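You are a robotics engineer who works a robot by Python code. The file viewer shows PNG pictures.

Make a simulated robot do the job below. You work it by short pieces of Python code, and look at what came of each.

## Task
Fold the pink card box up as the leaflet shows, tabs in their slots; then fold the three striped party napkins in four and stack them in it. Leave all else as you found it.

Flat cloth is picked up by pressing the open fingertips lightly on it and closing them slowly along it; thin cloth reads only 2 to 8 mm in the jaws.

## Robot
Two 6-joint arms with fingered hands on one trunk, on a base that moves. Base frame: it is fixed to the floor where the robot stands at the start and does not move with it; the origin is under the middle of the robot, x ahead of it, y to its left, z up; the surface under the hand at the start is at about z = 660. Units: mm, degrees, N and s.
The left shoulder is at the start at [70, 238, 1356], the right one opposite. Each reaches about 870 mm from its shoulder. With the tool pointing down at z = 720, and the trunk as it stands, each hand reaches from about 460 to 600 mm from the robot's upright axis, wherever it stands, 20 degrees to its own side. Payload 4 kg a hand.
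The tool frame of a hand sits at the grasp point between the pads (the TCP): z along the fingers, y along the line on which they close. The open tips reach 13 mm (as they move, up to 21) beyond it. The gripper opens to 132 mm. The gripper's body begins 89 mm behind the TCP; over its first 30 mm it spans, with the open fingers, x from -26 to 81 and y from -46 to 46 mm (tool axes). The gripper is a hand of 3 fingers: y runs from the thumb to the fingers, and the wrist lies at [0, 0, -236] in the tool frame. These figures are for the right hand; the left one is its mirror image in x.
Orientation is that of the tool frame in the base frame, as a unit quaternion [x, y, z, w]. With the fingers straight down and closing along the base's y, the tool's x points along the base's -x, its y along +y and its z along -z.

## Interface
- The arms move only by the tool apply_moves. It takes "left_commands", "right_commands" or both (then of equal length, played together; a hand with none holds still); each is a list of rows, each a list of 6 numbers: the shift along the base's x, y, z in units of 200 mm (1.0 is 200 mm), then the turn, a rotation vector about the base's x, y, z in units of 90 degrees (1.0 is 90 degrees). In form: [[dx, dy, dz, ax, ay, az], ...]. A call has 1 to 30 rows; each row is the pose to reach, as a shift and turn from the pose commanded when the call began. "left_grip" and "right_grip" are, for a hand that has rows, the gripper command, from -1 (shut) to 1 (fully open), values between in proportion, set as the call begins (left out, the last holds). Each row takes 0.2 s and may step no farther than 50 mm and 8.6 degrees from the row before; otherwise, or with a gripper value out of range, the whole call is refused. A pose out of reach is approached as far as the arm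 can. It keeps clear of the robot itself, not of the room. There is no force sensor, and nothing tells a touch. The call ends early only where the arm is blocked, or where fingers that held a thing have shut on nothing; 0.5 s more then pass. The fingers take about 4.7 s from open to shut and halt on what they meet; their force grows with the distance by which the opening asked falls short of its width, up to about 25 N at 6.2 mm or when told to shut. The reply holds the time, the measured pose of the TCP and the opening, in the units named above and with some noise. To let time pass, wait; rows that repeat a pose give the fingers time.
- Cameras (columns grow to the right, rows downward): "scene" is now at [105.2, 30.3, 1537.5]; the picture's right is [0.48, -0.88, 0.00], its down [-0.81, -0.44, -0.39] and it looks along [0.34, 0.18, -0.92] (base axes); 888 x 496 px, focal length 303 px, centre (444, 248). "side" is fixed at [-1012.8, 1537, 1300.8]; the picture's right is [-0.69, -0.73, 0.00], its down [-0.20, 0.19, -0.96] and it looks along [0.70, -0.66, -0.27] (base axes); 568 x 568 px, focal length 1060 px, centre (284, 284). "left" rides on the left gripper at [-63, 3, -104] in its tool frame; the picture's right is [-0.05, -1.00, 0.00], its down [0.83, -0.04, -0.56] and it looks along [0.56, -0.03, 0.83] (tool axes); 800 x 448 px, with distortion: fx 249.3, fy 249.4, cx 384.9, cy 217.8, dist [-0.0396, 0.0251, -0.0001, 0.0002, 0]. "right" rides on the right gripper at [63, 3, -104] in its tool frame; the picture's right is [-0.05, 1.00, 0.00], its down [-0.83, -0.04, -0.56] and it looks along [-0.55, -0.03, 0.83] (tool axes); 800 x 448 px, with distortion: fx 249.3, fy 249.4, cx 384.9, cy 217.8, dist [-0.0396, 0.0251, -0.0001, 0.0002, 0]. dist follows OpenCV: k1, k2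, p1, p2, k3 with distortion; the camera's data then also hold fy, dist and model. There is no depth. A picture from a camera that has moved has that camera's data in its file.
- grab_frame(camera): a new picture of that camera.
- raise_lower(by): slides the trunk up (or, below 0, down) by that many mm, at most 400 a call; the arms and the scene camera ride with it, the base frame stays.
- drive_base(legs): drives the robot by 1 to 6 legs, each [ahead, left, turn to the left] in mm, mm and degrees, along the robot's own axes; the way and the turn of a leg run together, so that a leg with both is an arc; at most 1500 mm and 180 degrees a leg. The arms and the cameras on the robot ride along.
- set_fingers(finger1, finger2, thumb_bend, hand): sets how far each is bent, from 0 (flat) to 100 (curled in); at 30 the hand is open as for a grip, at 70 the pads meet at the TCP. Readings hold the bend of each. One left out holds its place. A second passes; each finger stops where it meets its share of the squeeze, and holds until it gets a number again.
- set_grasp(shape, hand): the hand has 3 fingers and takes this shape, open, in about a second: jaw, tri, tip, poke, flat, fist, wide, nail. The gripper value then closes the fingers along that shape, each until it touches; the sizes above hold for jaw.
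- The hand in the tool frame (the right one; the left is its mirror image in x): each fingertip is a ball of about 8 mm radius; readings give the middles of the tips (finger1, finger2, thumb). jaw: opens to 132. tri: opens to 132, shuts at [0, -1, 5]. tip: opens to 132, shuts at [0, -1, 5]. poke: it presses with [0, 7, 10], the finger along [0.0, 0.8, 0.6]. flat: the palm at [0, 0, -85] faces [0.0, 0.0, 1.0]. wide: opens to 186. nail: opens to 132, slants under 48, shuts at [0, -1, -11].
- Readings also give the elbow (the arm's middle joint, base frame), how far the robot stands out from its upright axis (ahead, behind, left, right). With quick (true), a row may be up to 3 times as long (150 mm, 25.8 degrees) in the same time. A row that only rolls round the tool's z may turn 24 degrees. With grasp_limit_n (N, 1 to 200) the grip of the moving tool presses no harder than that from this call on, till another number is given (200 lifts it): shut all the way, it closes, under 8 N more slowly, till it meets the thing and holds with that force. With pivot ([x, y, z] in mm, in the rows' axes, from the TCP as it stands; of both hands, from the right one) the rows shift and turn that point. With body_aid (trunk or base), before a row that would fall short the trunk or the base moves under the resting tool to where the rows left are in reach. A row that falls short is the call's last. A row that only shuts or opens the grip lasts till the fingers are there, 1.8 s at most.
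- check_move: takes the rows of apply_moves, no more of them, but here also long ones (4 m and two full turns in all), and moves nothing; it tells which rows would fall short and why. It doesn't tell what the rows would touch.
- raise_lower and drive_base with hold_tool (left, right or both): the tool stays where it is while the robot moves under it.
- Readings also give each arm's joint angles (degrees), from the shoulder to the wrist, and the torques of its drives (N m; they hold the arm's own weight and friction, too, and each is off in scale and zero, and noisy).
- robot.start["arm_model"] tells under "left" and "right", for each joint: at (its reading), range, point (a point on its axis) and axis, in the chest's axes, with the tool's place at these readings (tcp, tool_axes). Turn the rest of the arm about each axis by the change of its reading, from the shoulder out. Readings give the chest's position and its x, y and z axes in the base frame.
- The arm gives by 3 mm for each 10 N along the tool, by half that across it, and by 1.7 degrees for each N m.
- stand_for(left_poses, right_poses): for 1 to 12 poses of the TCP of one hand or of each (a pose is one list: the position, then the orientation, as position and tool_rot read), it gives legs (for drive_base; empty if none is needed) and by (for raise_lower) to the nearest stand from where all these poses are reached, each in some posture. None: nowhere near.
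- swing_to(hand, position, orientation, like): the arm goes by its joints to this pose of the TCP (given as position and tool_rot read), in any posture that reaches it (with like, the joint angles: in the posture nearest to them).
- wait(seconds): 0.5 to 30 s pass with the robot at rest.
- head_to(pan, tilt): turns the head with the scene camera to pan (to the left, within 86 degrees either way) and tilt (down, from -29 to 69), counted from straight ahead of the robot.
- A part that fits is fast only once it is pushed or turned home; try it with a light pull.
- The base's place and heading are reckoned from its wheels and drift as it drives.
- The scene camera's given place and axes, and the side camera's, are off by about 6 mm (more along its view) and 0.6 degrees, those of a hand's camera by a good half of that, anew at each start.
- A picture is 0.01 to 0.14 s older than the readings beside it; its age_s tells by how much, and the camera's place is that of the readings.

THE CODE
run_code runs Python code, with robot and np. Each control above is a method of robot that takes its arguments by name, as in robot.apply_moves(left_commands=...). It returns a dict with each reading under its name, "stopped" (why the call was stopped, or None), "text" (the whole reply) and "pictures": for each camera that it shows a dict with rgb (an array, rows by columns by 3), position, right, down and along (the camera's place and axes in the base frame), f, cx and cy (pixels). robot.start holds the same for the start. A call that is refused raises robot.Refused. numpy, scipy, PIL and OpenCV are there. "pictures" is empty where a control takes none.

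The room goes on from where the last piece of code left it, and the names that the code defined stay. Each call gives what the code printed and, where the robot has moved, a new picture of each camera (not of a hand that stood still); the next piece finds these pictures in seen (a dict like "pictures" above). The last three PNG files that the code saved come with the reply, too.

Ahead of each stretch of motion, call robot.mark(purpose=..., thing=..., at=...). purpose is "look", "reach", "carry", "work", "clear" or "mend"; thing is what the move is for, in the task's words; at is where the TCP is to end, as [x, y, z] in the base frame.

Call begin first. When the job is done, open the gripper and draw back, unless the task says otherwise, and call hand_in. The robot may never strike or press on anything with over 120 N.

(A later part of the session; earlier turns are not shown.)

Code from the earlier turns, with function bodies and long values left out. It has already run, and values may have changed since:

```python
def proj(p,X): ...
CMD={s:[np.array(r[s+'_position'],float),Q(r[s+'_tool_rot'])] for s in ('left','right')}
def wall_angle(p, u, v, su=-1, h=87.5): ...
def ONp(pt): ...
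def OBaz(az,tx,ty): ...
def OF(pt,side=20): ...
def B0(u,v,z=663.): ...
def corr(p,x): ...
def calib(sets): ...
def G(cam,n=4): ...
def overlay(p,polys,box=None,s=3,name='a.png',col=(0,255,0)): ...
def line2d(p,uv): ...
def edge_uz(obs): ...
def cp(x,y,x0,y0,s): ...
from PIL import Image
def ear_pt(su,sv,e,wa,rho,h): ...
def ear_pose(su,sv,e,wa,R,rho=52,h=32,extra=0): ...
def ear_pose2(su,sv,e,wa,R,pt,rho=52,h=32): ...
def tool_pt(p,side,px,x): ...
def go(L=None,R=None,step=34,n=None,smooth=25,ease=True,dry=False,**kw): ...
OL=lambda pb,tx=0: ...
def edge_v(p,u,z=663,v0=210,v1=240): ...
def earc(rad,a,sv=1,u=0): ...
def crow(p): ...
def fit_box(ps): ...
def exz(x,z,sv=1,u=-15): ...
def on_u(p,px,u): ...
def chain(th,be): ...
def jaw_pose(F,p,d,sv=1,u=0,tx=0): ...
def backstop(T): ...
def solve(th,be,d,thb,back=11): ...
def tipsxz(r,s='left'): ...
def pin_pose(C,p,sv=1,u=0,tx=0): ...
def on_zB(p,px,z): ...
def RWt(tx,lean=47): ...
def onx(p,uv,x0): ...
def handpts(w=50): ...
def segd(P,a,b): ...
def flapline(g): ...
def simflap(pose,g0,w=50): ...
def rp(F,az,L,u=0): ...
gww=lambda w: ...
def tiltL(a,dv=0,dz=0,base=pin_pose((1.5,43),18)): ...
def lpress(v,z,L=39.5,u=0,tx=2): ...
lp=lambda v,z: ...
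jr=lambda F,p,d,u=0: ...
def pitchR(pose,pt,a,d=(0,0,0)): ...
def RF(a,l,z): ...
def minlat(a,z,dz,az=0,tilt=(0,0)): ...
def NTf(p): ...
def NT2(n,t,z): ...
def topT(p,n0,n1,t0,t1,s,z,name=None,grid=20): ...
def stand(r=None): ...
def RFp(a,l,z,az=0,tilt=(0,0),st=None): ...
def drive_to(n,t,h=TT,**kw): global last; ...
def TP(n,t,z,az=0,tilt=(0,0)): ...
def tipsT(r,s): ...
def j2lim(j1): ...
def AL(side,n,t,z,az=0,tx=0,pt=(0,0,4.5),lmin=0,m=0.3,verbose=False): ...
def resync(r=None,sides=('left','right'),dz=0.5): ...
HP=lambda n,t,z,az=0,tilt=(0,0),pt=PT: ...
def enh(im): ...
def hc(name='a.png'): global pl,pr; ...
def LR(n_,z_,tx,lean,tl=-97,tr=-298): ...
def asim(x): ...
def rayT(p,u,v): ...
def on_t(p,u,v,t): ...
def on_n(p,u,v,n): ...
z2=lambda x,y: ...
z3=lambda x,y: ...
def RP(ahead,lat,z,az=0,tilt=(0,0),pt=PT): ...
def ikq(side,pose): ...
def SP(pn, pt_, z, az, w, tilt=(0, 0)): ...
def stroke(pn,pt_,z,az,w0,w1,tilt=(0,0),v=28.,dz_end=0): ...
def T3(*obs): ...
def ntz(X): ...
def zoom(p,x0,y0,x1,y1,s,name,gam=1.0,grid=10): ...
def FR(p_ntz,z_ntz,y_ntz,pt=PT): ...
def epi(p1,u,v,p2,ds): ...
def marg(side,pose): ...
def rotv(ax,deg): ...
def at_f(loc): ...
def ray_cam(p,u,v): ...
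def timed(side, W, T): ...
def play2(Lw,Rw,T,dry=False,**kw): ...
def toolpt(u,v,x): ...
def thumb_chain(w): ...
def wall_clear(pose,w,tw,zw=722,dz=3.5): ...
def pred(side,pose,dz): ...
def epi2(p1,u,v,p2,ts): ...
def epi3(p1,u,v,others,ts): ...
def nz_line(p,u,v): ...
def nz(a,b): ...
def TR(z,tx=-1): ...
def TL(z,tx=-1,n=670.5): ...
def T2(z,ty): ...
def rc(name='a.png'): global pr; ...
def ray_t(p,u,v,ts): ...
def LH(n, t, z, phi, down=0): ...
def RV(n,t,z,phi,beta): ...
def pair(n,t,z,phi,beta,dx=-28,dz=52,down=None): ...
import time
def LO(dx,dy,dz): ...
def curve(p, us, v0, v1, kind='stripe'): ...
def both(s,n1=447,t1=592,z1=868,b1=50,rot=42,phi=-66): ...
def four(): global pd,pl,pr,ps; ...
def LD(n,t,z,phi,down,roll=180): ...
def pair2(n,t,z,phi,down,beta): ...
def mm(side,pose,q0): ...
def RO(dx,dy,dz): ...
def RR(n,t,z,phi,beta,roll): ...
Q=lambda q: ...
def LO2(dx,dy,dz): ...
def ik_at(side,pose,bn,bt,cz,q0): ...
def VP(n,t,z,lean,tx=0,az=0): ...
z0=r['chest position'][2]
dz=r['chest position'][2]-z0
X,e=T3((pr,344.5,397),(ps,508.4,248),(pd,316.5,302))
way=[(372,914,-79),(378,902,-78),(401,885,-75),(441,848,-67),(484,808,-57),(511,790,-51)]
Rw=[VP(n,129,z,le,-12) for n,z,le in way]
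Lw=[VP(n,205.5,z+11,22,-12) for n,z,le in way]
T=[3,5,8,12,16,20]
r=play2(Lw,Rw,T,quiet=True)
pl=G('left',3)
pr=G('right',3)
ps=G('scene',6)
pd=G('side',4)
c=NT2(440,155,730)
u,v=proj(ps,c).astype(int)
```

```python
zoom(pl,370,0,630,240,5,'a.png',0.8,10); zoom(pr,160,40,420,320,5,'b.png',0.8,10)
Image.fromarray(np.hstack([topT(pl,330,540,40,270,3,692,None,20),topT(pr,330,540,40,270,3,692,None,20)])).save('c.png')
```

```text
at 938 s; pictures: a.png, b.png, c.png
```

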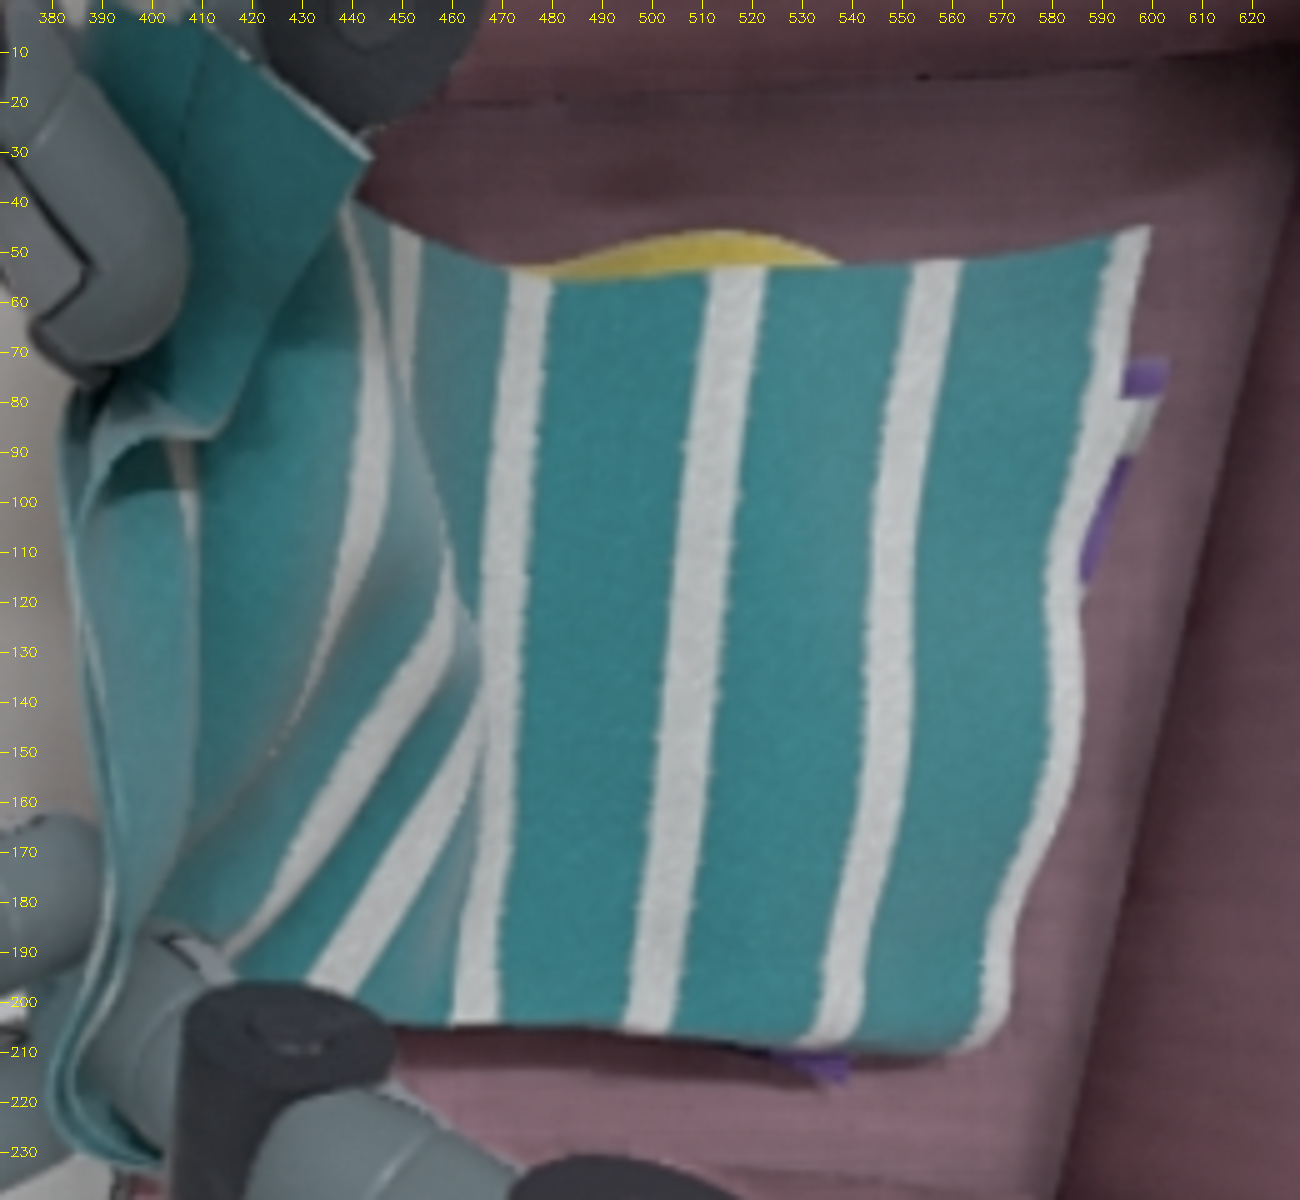

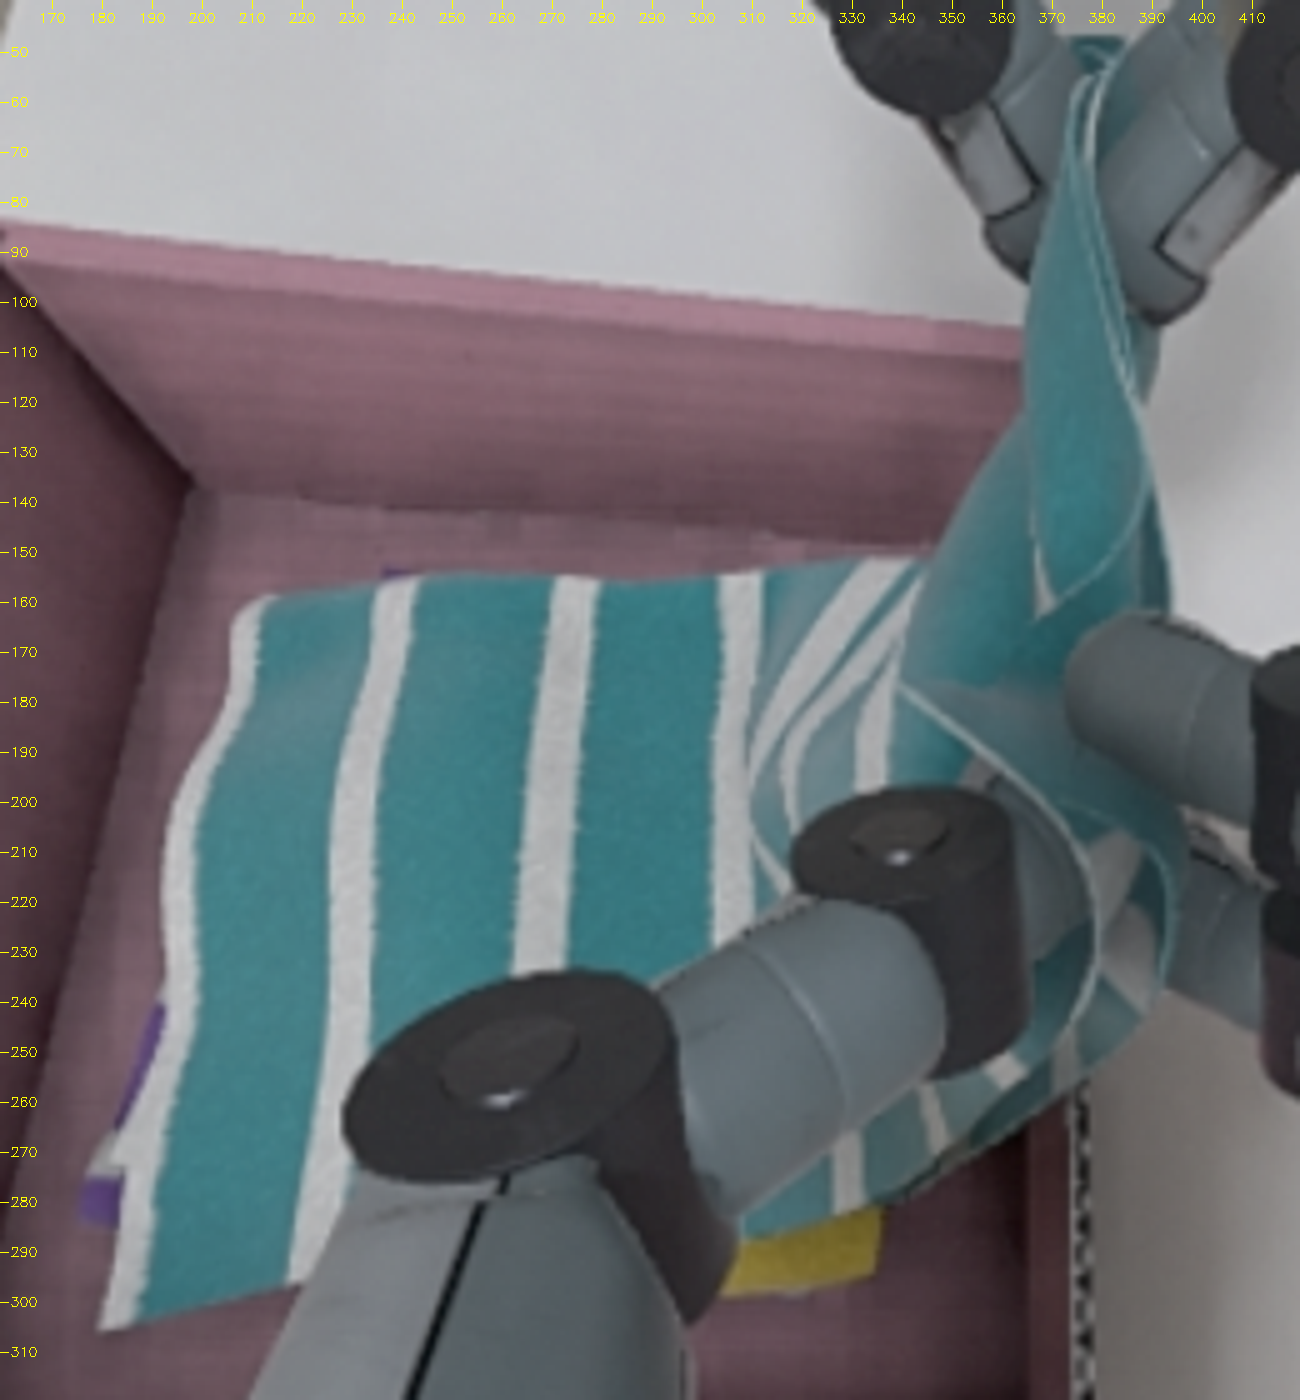

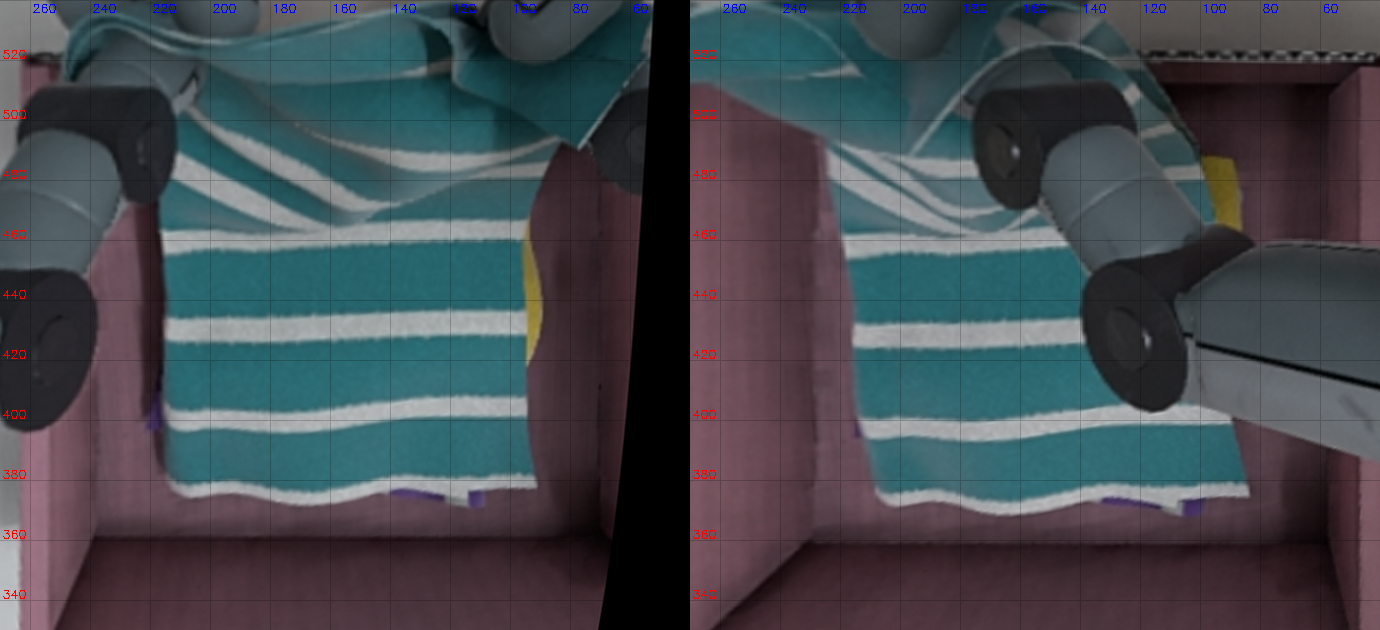

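```python
for nm,obs in (('corner',[(pl,599.5,45),(pr,179.5,305.5)]),('tube end',[(pl,563,209.5),(pr,209,159.5)]),
  ('s2 +t',[(pl,536,208),(pr,239,155)]),('s2 -t',[(pl,557.5,52),(pr,221,296),(ps,508.2,243.5)]),('s3 +t',[(pl,499,205.5),(pr,275,155)]),('s3 -t',[(pl,517,53),(ps,512.3,233)]),('s4 +t',[(pl,464.5,204.5),(pr,307.5,154)]),('s4 -t',[(pl,476,54.5),(ps,516,224),(pd,277,304.5)]),
  ('s5 -t',[(pl,450.5,46.5),(pr,329,281),(ps,519.5,214.3),(pd,268,291.5)]),('s5 apex',[(pl,466,140),(ps,497,211.5),(pd,256,301.5)]),('s5 +t',[(pr,336,152),(ps,482.5,199.5)]),
  ('s6 apex',[(pl,459,122),(ps,503,204.8),(pd,254,286)]),('s6 +t',[(ps,488,191),(pd,222.5,297)]),('s7 +t',[(ps,491.5,183),(pd,217,280.5)]),('s6 -t',[(pr,347,270),(ps,521,204.5)])):
    X,e=T3(*obs); print(nm,ntz(X).round(),[x.tolist() for x in e])
```

```text
corner [368.  84. 676.] [[3.0, -0.9], [2.7, -0.3]]
tube end [368. 215. 677.] [[4.5, -0.0], [4.2, 0.5]]
s2 +t [398. 215. 690.] [[2.1, 0.0], [1.9, 0.3]]
s2 -t [401.  92. 688.] [[2.0, -1.1], [2.5, -3.2], [0.6, 0.4]]
s3 +t [430. 214. 694.] [[1.1, 0.0], [1.0, 0.1]]
s3 -t [434.  96. 696.] [[0.1, 0.3], [0.1, 0.0]]
s4 +t [459. 216. 697.] [[0.8, 0.0], [0.7, 0.1]]
s4 -t [464.  97. 693.] [[-1.2, 2.0], [0.2, 0.9], [-0.6, -0.9]]
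s5 -t [484. 100. 717.] [[-0.1, 0.3], [1.4, -2.2], [0.3, 1.0], [-0.4, -0.6]]
s5 apex [466. 163. 714.] [[1.1, -1.6], [-0.1, 0.5], [-1.1, -0.2]]
s5 +t [486. 216. 707.] [[1.6, -2.3], [0.3, 0.8]]
s6 apex [476. 154. 742.] [[-0.8, -1.9], [-0.5, 0.7], [-0.7, -0.5]]
s6 +t [507. 212. 728.] [[0.0, 0.7], [-0.9, -0.6]]
s7 +t [519. 211. 757.] [[0.0, 0.0], [0.0, 0.0]]
s6 -t [496. 106. 750.] [[1.1, -6.2], [1.2, 0.8]]
at 938 s; pictures: none, as the robot has not moved
```

```python
wayR=[(508,125.5,776,-55),(486,124,760,-59)]
wayL=[(509,207,794),(486,207.5,777)]
Rw=[VP(n,t,z,le,-13) for n,t,z,le in wayR]
Lw=[VP(n,t,z,22,-12) for n,t,z in wayL]
T=[4,8]
for a,b in zip(Lw,Rw): print(marg('left',a),marg('right',b))
play2(Lw,Rw,T,dry=True)
robot.mark(purpose='work',thing='teal striped napkin: second fold, bring its upper half over',at=Rw[-1][0].round().tolist())
r=play2(Lw,Rw,T,quiet=True)
print(r['stopped'],tipsT(r,'left'),tipsT(r,'right'),r['chest position'],r['left_fingertips'],r['right_fingertips'])
def look3():
    global pl,pr,ps,pd
    time.sleep(0.5)
    pl=G('left',3); pr=G('right',3); ps=G('scene',6); pd=G('side',4)
    Image.fromarray(np.vstack([pl['rgb'][0:330,150:750],pr['rgb'][50:380,50:650]])).resize((1200,1320),Image.BICUBIC).save('a.png')
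    c=NT2(440,155,730); u,v=proj(ps,c).astype(int); zoom(ps,u-65,v-55,u+65,v+55,9,'b.png',grid=10,gam=0.8)
    zoom(pd,180,210,370,370,6,'c.png',grid=20,gam=0.8)
look3()
```

```text
(0.0, 10.8, [27.0, -0.0, 0.0, 66.0, 22.0, -81.0, -3.0]) (7.2, 7.2, [47.0, -9.0, 0.0, 11.0, 59.0, -57.0, -35.0])
(0.0, 9.8, [22.0, -0.0, 0.0, 70.0, 22.0, -80.0, -3.0]) (9.3, 8.0, [44.0, -9.0, 0.0, 11.0, 65.0, -59.0, -40.0])
Traceback (most recent call last):
  File "code426", line 7, in <module>
    play2(Lw,Rw,T,dry=True)
    ~~~~~^^^^^^^^^^^^^^^^^^
  File "code228", line 18, in play2
    if 'short' in t: raise RuntimeError('not moved: '+t.split('\n')[0])
                     ^^^^^^^^^^^^^^^^^^^^^^^^^^^^^^^^^^^^^^^^^^^^^^^^^^
RuntimeError: not moved: right hand would fall short: row 3, 4, 5, 6, 7, 8 (row 3: the arm is stretched; short by 3.0 mm and 1.0 degrees; the last pose is in reach with the trunk moved by -100.0 mm; with body_aid the robot looks for a place from which the rows are in reach)
at 938 s; pictures: scene, side
```

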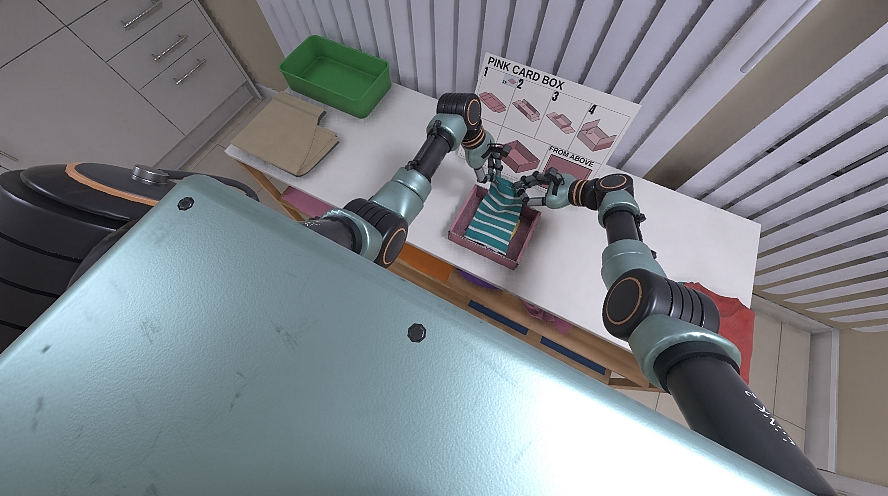

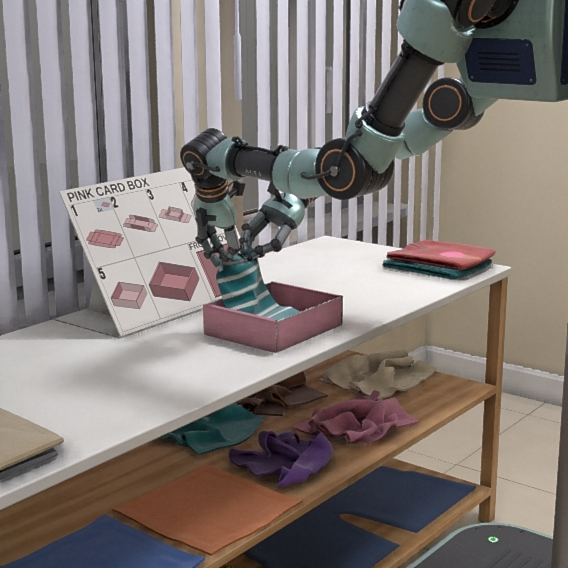

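```python
wayR=[(507,125.5,777,-53,-17),(486,124,760,-57,-20)]
wayL=[(508,207,795,-14),(486,207.5,777,-17)]
Rw=[VP(n,t,z,le,tx) for n,t,z,le,tx in wayR]
Lw=[VP(n,t,z,22,tx) for n,t,z,tx in wayL]
T=[4,8]
for a,b in zip(Lw,Rw): print(marg('left',a),marg('right',b))
play2(Lw,Rw,T,dry=True)
robot.mark(purpose='work',thing='teal striped napkin: second fold, bring its upper half over',at=Rw[-1][0].round().tolist())
r=play2(Lw,Rw,T,quiet=True)
print(r['stopped'],tipsT(r,'left'),tipsT(r,'right'),r['chest position'],r['left_fingertips'],r['right_fingertips'])
def look3():
    global pl,pr,ps,pd
    time.sleep(0.5)
    pl=G('left',3); pr=G('right',3); ps=G('scene',6); pd=G('side',4)
    Image.fromarray(np.vstack([pl['rgb'][0:330,150:750],pr['rgb'][50:380,50:650]])).resize((1200,1320),Image.BICUBIC).save('a.png')
    c=NT2(440,155,730); u,v=proj(ps,c).astype(int); zoom(ps,u-65,v-55,u+65,v+55,9,'b.png',grid=10,gam=0.8)
    zoom(pd,180,210,370,370,6,'c.png',grid=20,gam=0.8)
look3()
```

```text
(0.0, 10.2, [25.0, -0.0, 0.0, 68.0, 22.0, -80.0, -3.0]) (0.0, 5.5, [41.0, -10.0, 0.0, 22.0, 55.0, -58.0, -32.0])
(0.0, 9.2, [18.0, -0.0, 0.0, 74.0, 22.0, -76.0, -5.0]) (0.0, 5.6, [38.0, -9.0, 0.0, 21.0, 63.0, -58.0, -43.0])
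in reach
None [[490.5, 193.5, 779.4], [493.1, 216.0, 771.7], [479.7, 205.9, 771.9]] [[486.5, 134.2, 773.5], [495.4, 121.4, 756.5], [480.0, 126.0, 763.1]] [-105.2, 53.0, 1300.7] [[-12.6, 5.0, 6.7], [11.3, 5.4, 5.8], [0.5, -7.4, 5.7]] [[10.9, 2.8, 7.6], [-12.0, 5.3, 6.8], [0.2, -6.9, 4.6]]
at 946 s; pictures: scene, right, left, side, a.png, b.png, c.png
```

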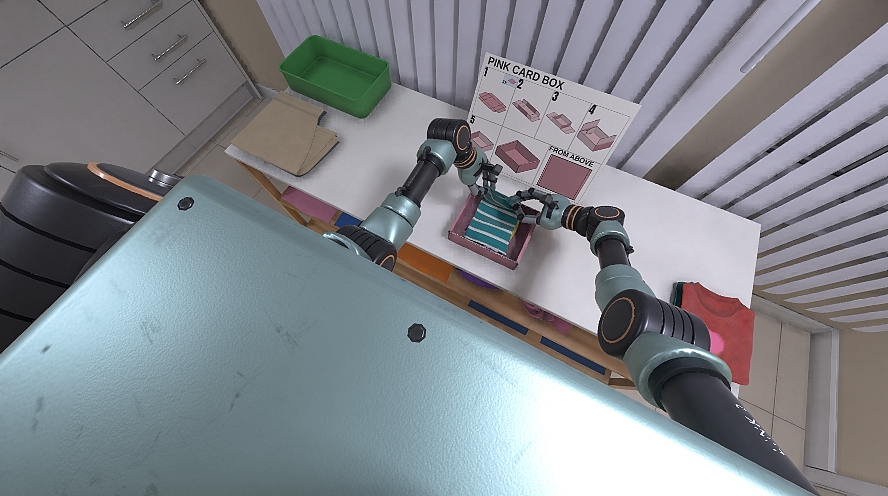

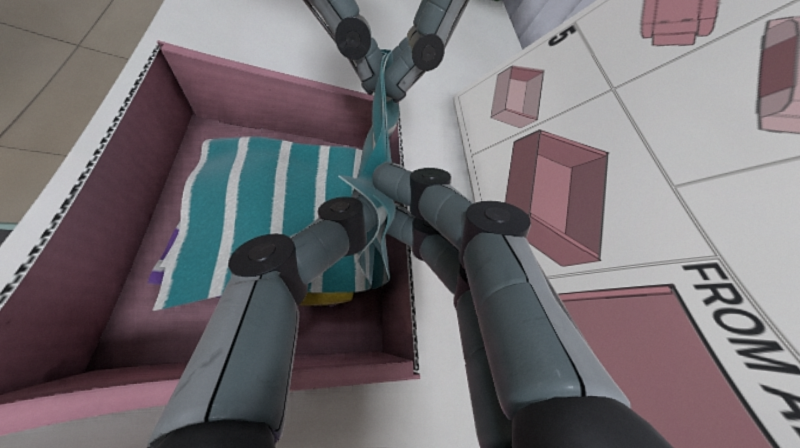

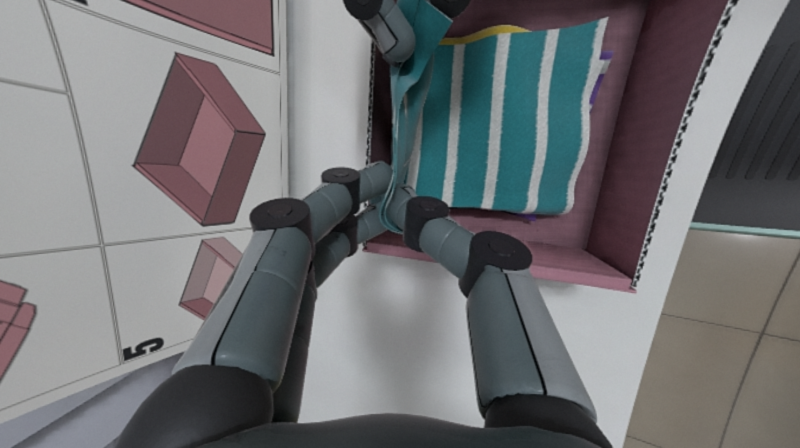

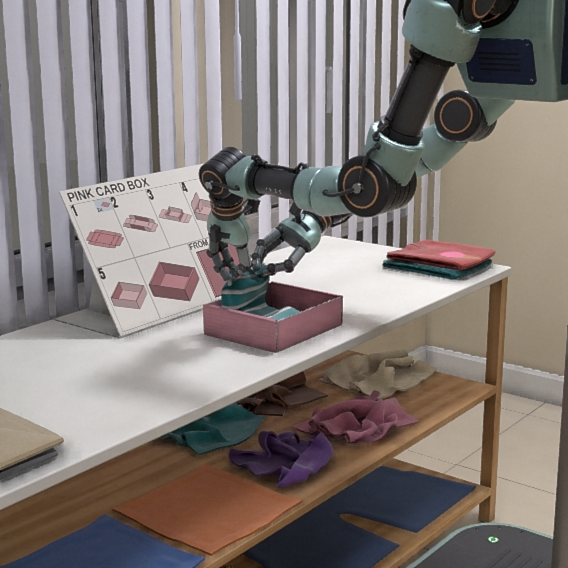

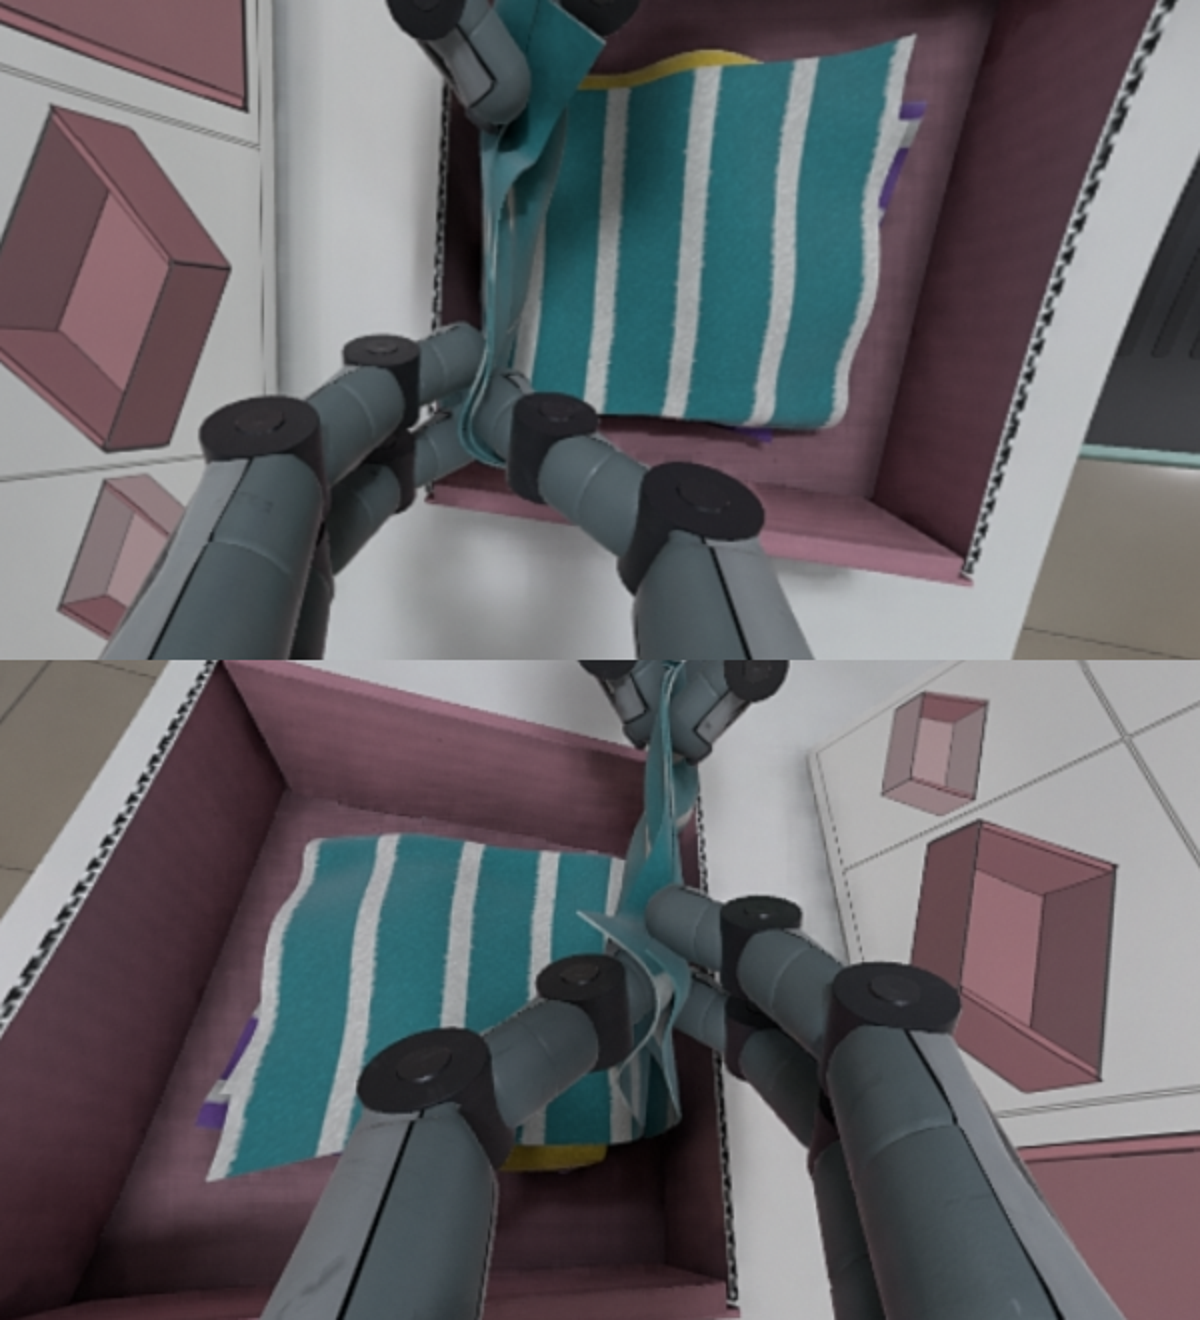

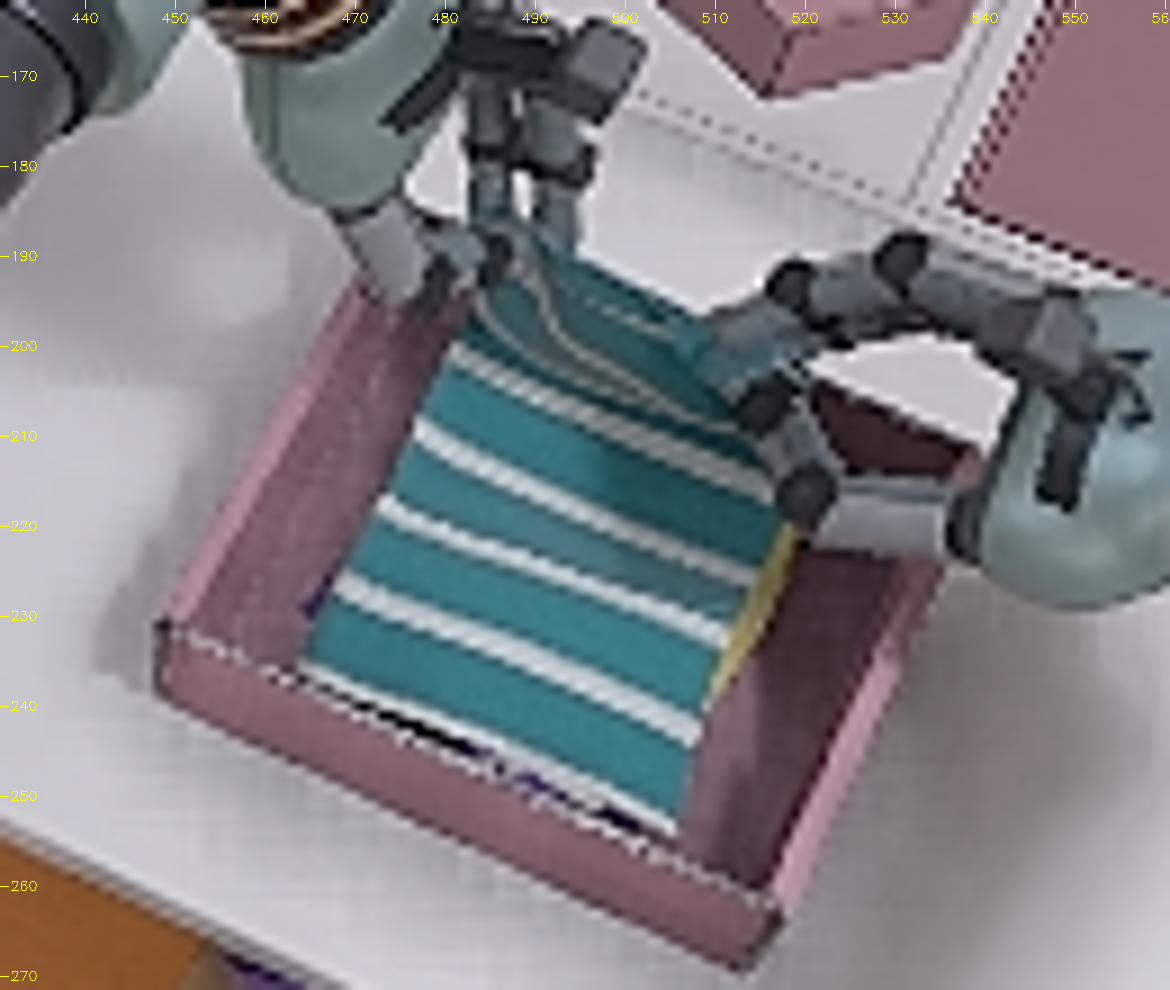

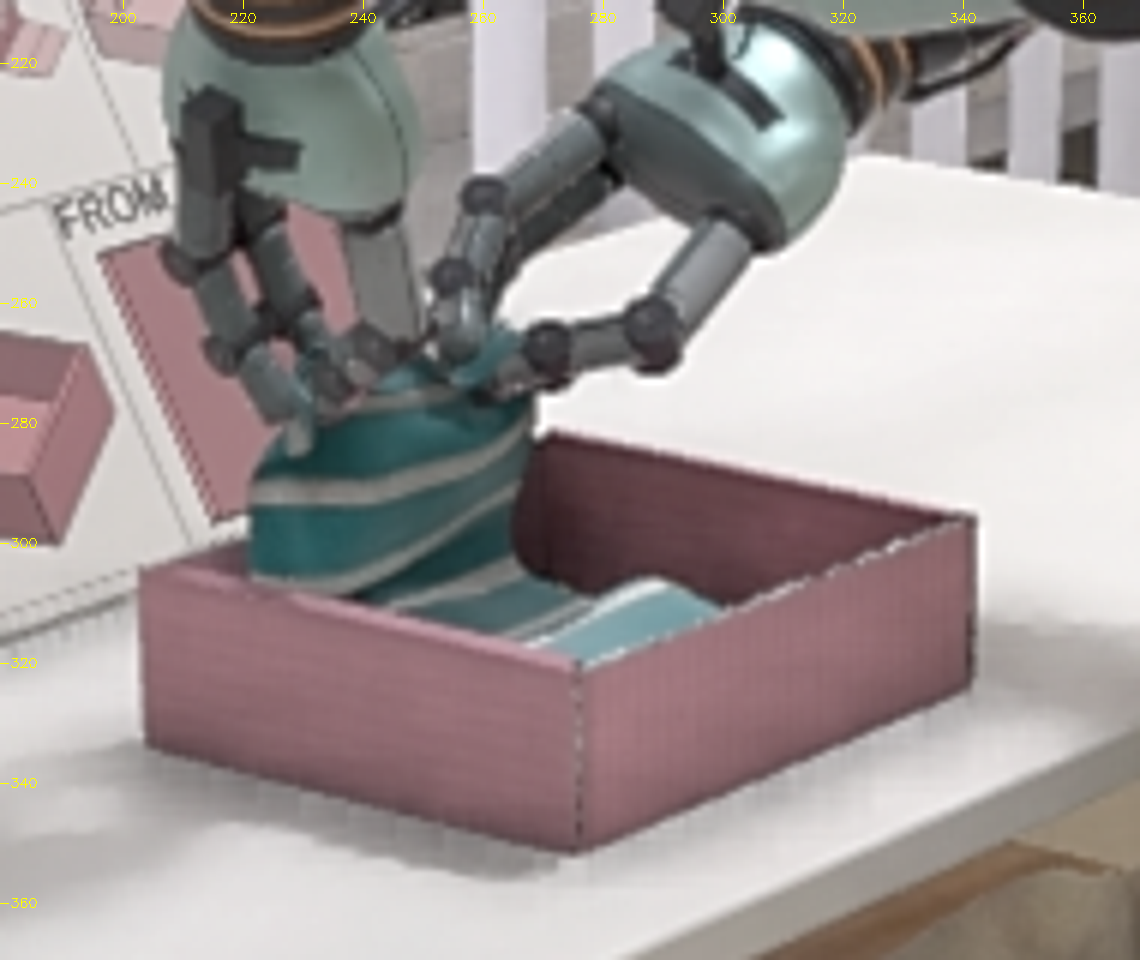

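```python
def clr(side,pose,w):
    P,R=pose; dz=4.0 if side=='right' else -0.7
    th=thumb_chain(w); out=[]
    for nm,ch in (('th',th),('f1',th*[1,-1,1]+[12,0,0]),('f2',th*[1,-1,1]+[-12,0,0])):
        C=np.array([ntz(P+R@c) for c in ch]); C[:,2]+=dz
        S=np.vstack([np.linspace(C[i],C[i+1],20) for i in range(3)])
        h=np.min([S[:,0]-346,516-S[:,0],S[:,1]-57,250-S[:,1]],0)
        d=np.where(S[:,2]<=722,h,np.hypot(np.maximum(h,0),S[:,2]-722))
        out.append((nm,round(float(d.min()-10.5)),round(float(S[:,2].min()-8.5))))
    return out
wayR=[(458,122,744,-57,-19),(428,120,726,-57,-16),(406,119,714,-56,-13)]
wayL=[(458,203.5,757,-17),(428,201.5,732,-15),(404,200,714,-12)]
Rw=[VP(n,t,z,le,tx) for n,t,z,le,tx in wayR]
Lw=[VP(n,t,z,20,tx) for n,t,z,tx in wayL]
for a,b in zip(Lw,Rw): print(marg('left',a),marg('right',b),clr('left',a,5),clr('right',b,5))
T=[4,8,12]
play2(Lw,Rw,T,dry=True)
```

```text
(0.0, 7.1, [13.0, -2.0, 0.0, 78.0, 19.0, -75.0, -5.0]) (0.0, 2.7, [30.0, -9.0, 0.0, 31.0, 60.0, -60.0, -39.0]) [('th', 46, 747), ('f1', 38, 748), ('f2', 56, 755)] [('th', 33, 738), ('f1', 56, 752), ('f2', 40, 733)]
(0.0, 6.8, [9.0, -2.0, 0.0, 79.0, 18.0, -74.0, -5.0]) (0.0, 1.4, [25.0, -9.0, 0.0, 36.0, 58.0, -61.0, -36.0]) [('th', 36, 722), ('f1', 27, 722), ('f2', 51, 730)] [('th', 20, 720), ('f1', 50, 734), ('f2', 27, 715)]
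(0.0, 6.6, [7.0, -2.0, 0.0, 79.0, 18.0, -75.0, -5.0]) (0.0, 0.4, [21.0, -9.0, 0.0, 40.0, 55.0, -63.0, -32.0]) [('th', 13, 704), ('f1', 23, 704), ('f2', 47, 712)] [('th', 5, 708), ('f1', 40, 722), ('f2', 17, 702)]
in reach
at 946 s; pictures: scene, side
```

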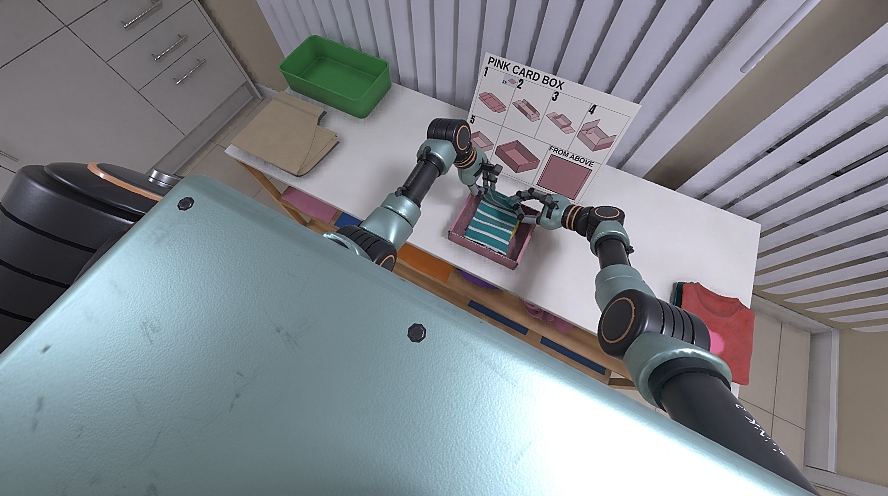

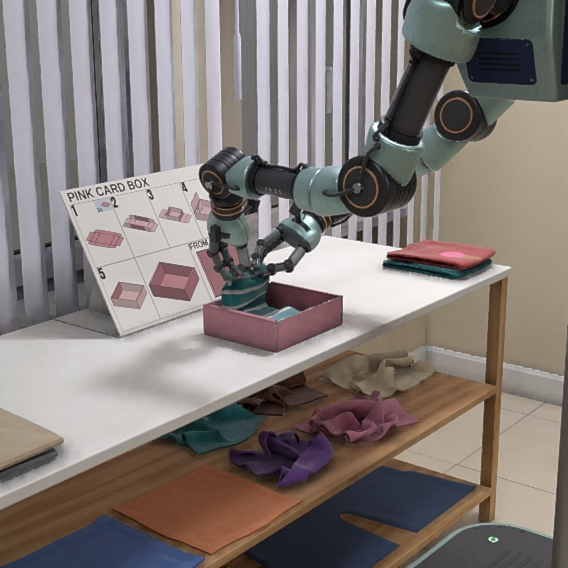

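```python
wayR=[(458,122,744,-57,-17),(429,120,726,-56,-11),(408,119,714,-54,-6)]
wayL=[(458,203.5,757,-16),(428,201.5,732,-13),(405,200,713,-9)]
Rw=[VP(n,t,z,le,tx) for n,t,z,le,tx in wayR]
Lw=[VP(n,t,z,20,tx) for n,t,z,tx in wayL]
for a,b in zip(Lw,Rw): print(marg('left',a),marg('right',b),clr('left',a,5),clr('right',b,5))
T=[4,8,12]
play2(Lw,Rw,T,dry=True)
assert min(c[1] for c in clr('right',Rw[-1],5))>=6
robot.mark(purpose='work',thing='teal striped napkin: second fold, edge to edge',at=Rw[-1][0].round().tolist())
r=play2(Lw,Rw,T,quiet=True)
print(r['stopped'],tipsT(r,'left'),tipsT(r,'right'),r['chest position'],r['left_fingertips'],r['right_fingertips'])
look3()
```

```text
(0.0, 7.1, [14.0, -2.0, 0.0, 77.0, 19.0, -76.0, -4.0]) (0.0, 3.3, [32.0, -9.0, 0.0, 29.0, 59.0, -60.0, -37.0]) [('th', 46, 747), ('f1', 38, 747), ('f2', 56, 755)] [('th', 35, 738), ('f1', 56, 752), ('f2', 39, 733)]
(0.0, 6.8, [11.0, -2.0, 0.0, 77.0, 18.0, -76.0, -4.0]) (0.0, 2.0, [28.0, -9.0, 0.0, 33.0, 56.0, -63.0, -31.0]) [('th', 37, 722), ('f1', 27, 722), ('f2', 51, 730)] [('th', 24, 721), ('f1', 49, 734), ('f2', 25, 714)]
(0.0, 6.7, [10.0, -2.0, 0.0, 76.0, 18.0, -77.0, -4.0]) (0.0, 0.8, [25.0, -10.0, 0.0, 36.0, 51.0, -65.0, -24.0]) [('th', 15, 704), ('f1', 22, 702), ('f2', 46, 710)] [('th', 13, 710), ('f1', 38, 721), ('f2', 14, 702)]
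in reach
None [[410.8, 187.2, 715.0], [412.3, 210.0, 707.8], [399.1, 199.8, 709.4]] [[410.2, 128.6, 725.9], [414.6, 114.9, 707.9], [401.3, 120.1, 717.8]] [-105.5, 53.2, 1300.7] [[-12.6, 5.0, 6.7], [11.3, 5.4, 5.8], [0.5, -7.4, 5.7]] [[10.9, 2.8, 7.6], [-12.0, 5.3, 6.8], [0.2, -6.9, 4.6]]
at 961 s; pictures: scene, right, left, side, a.png, b.png, c.png
```

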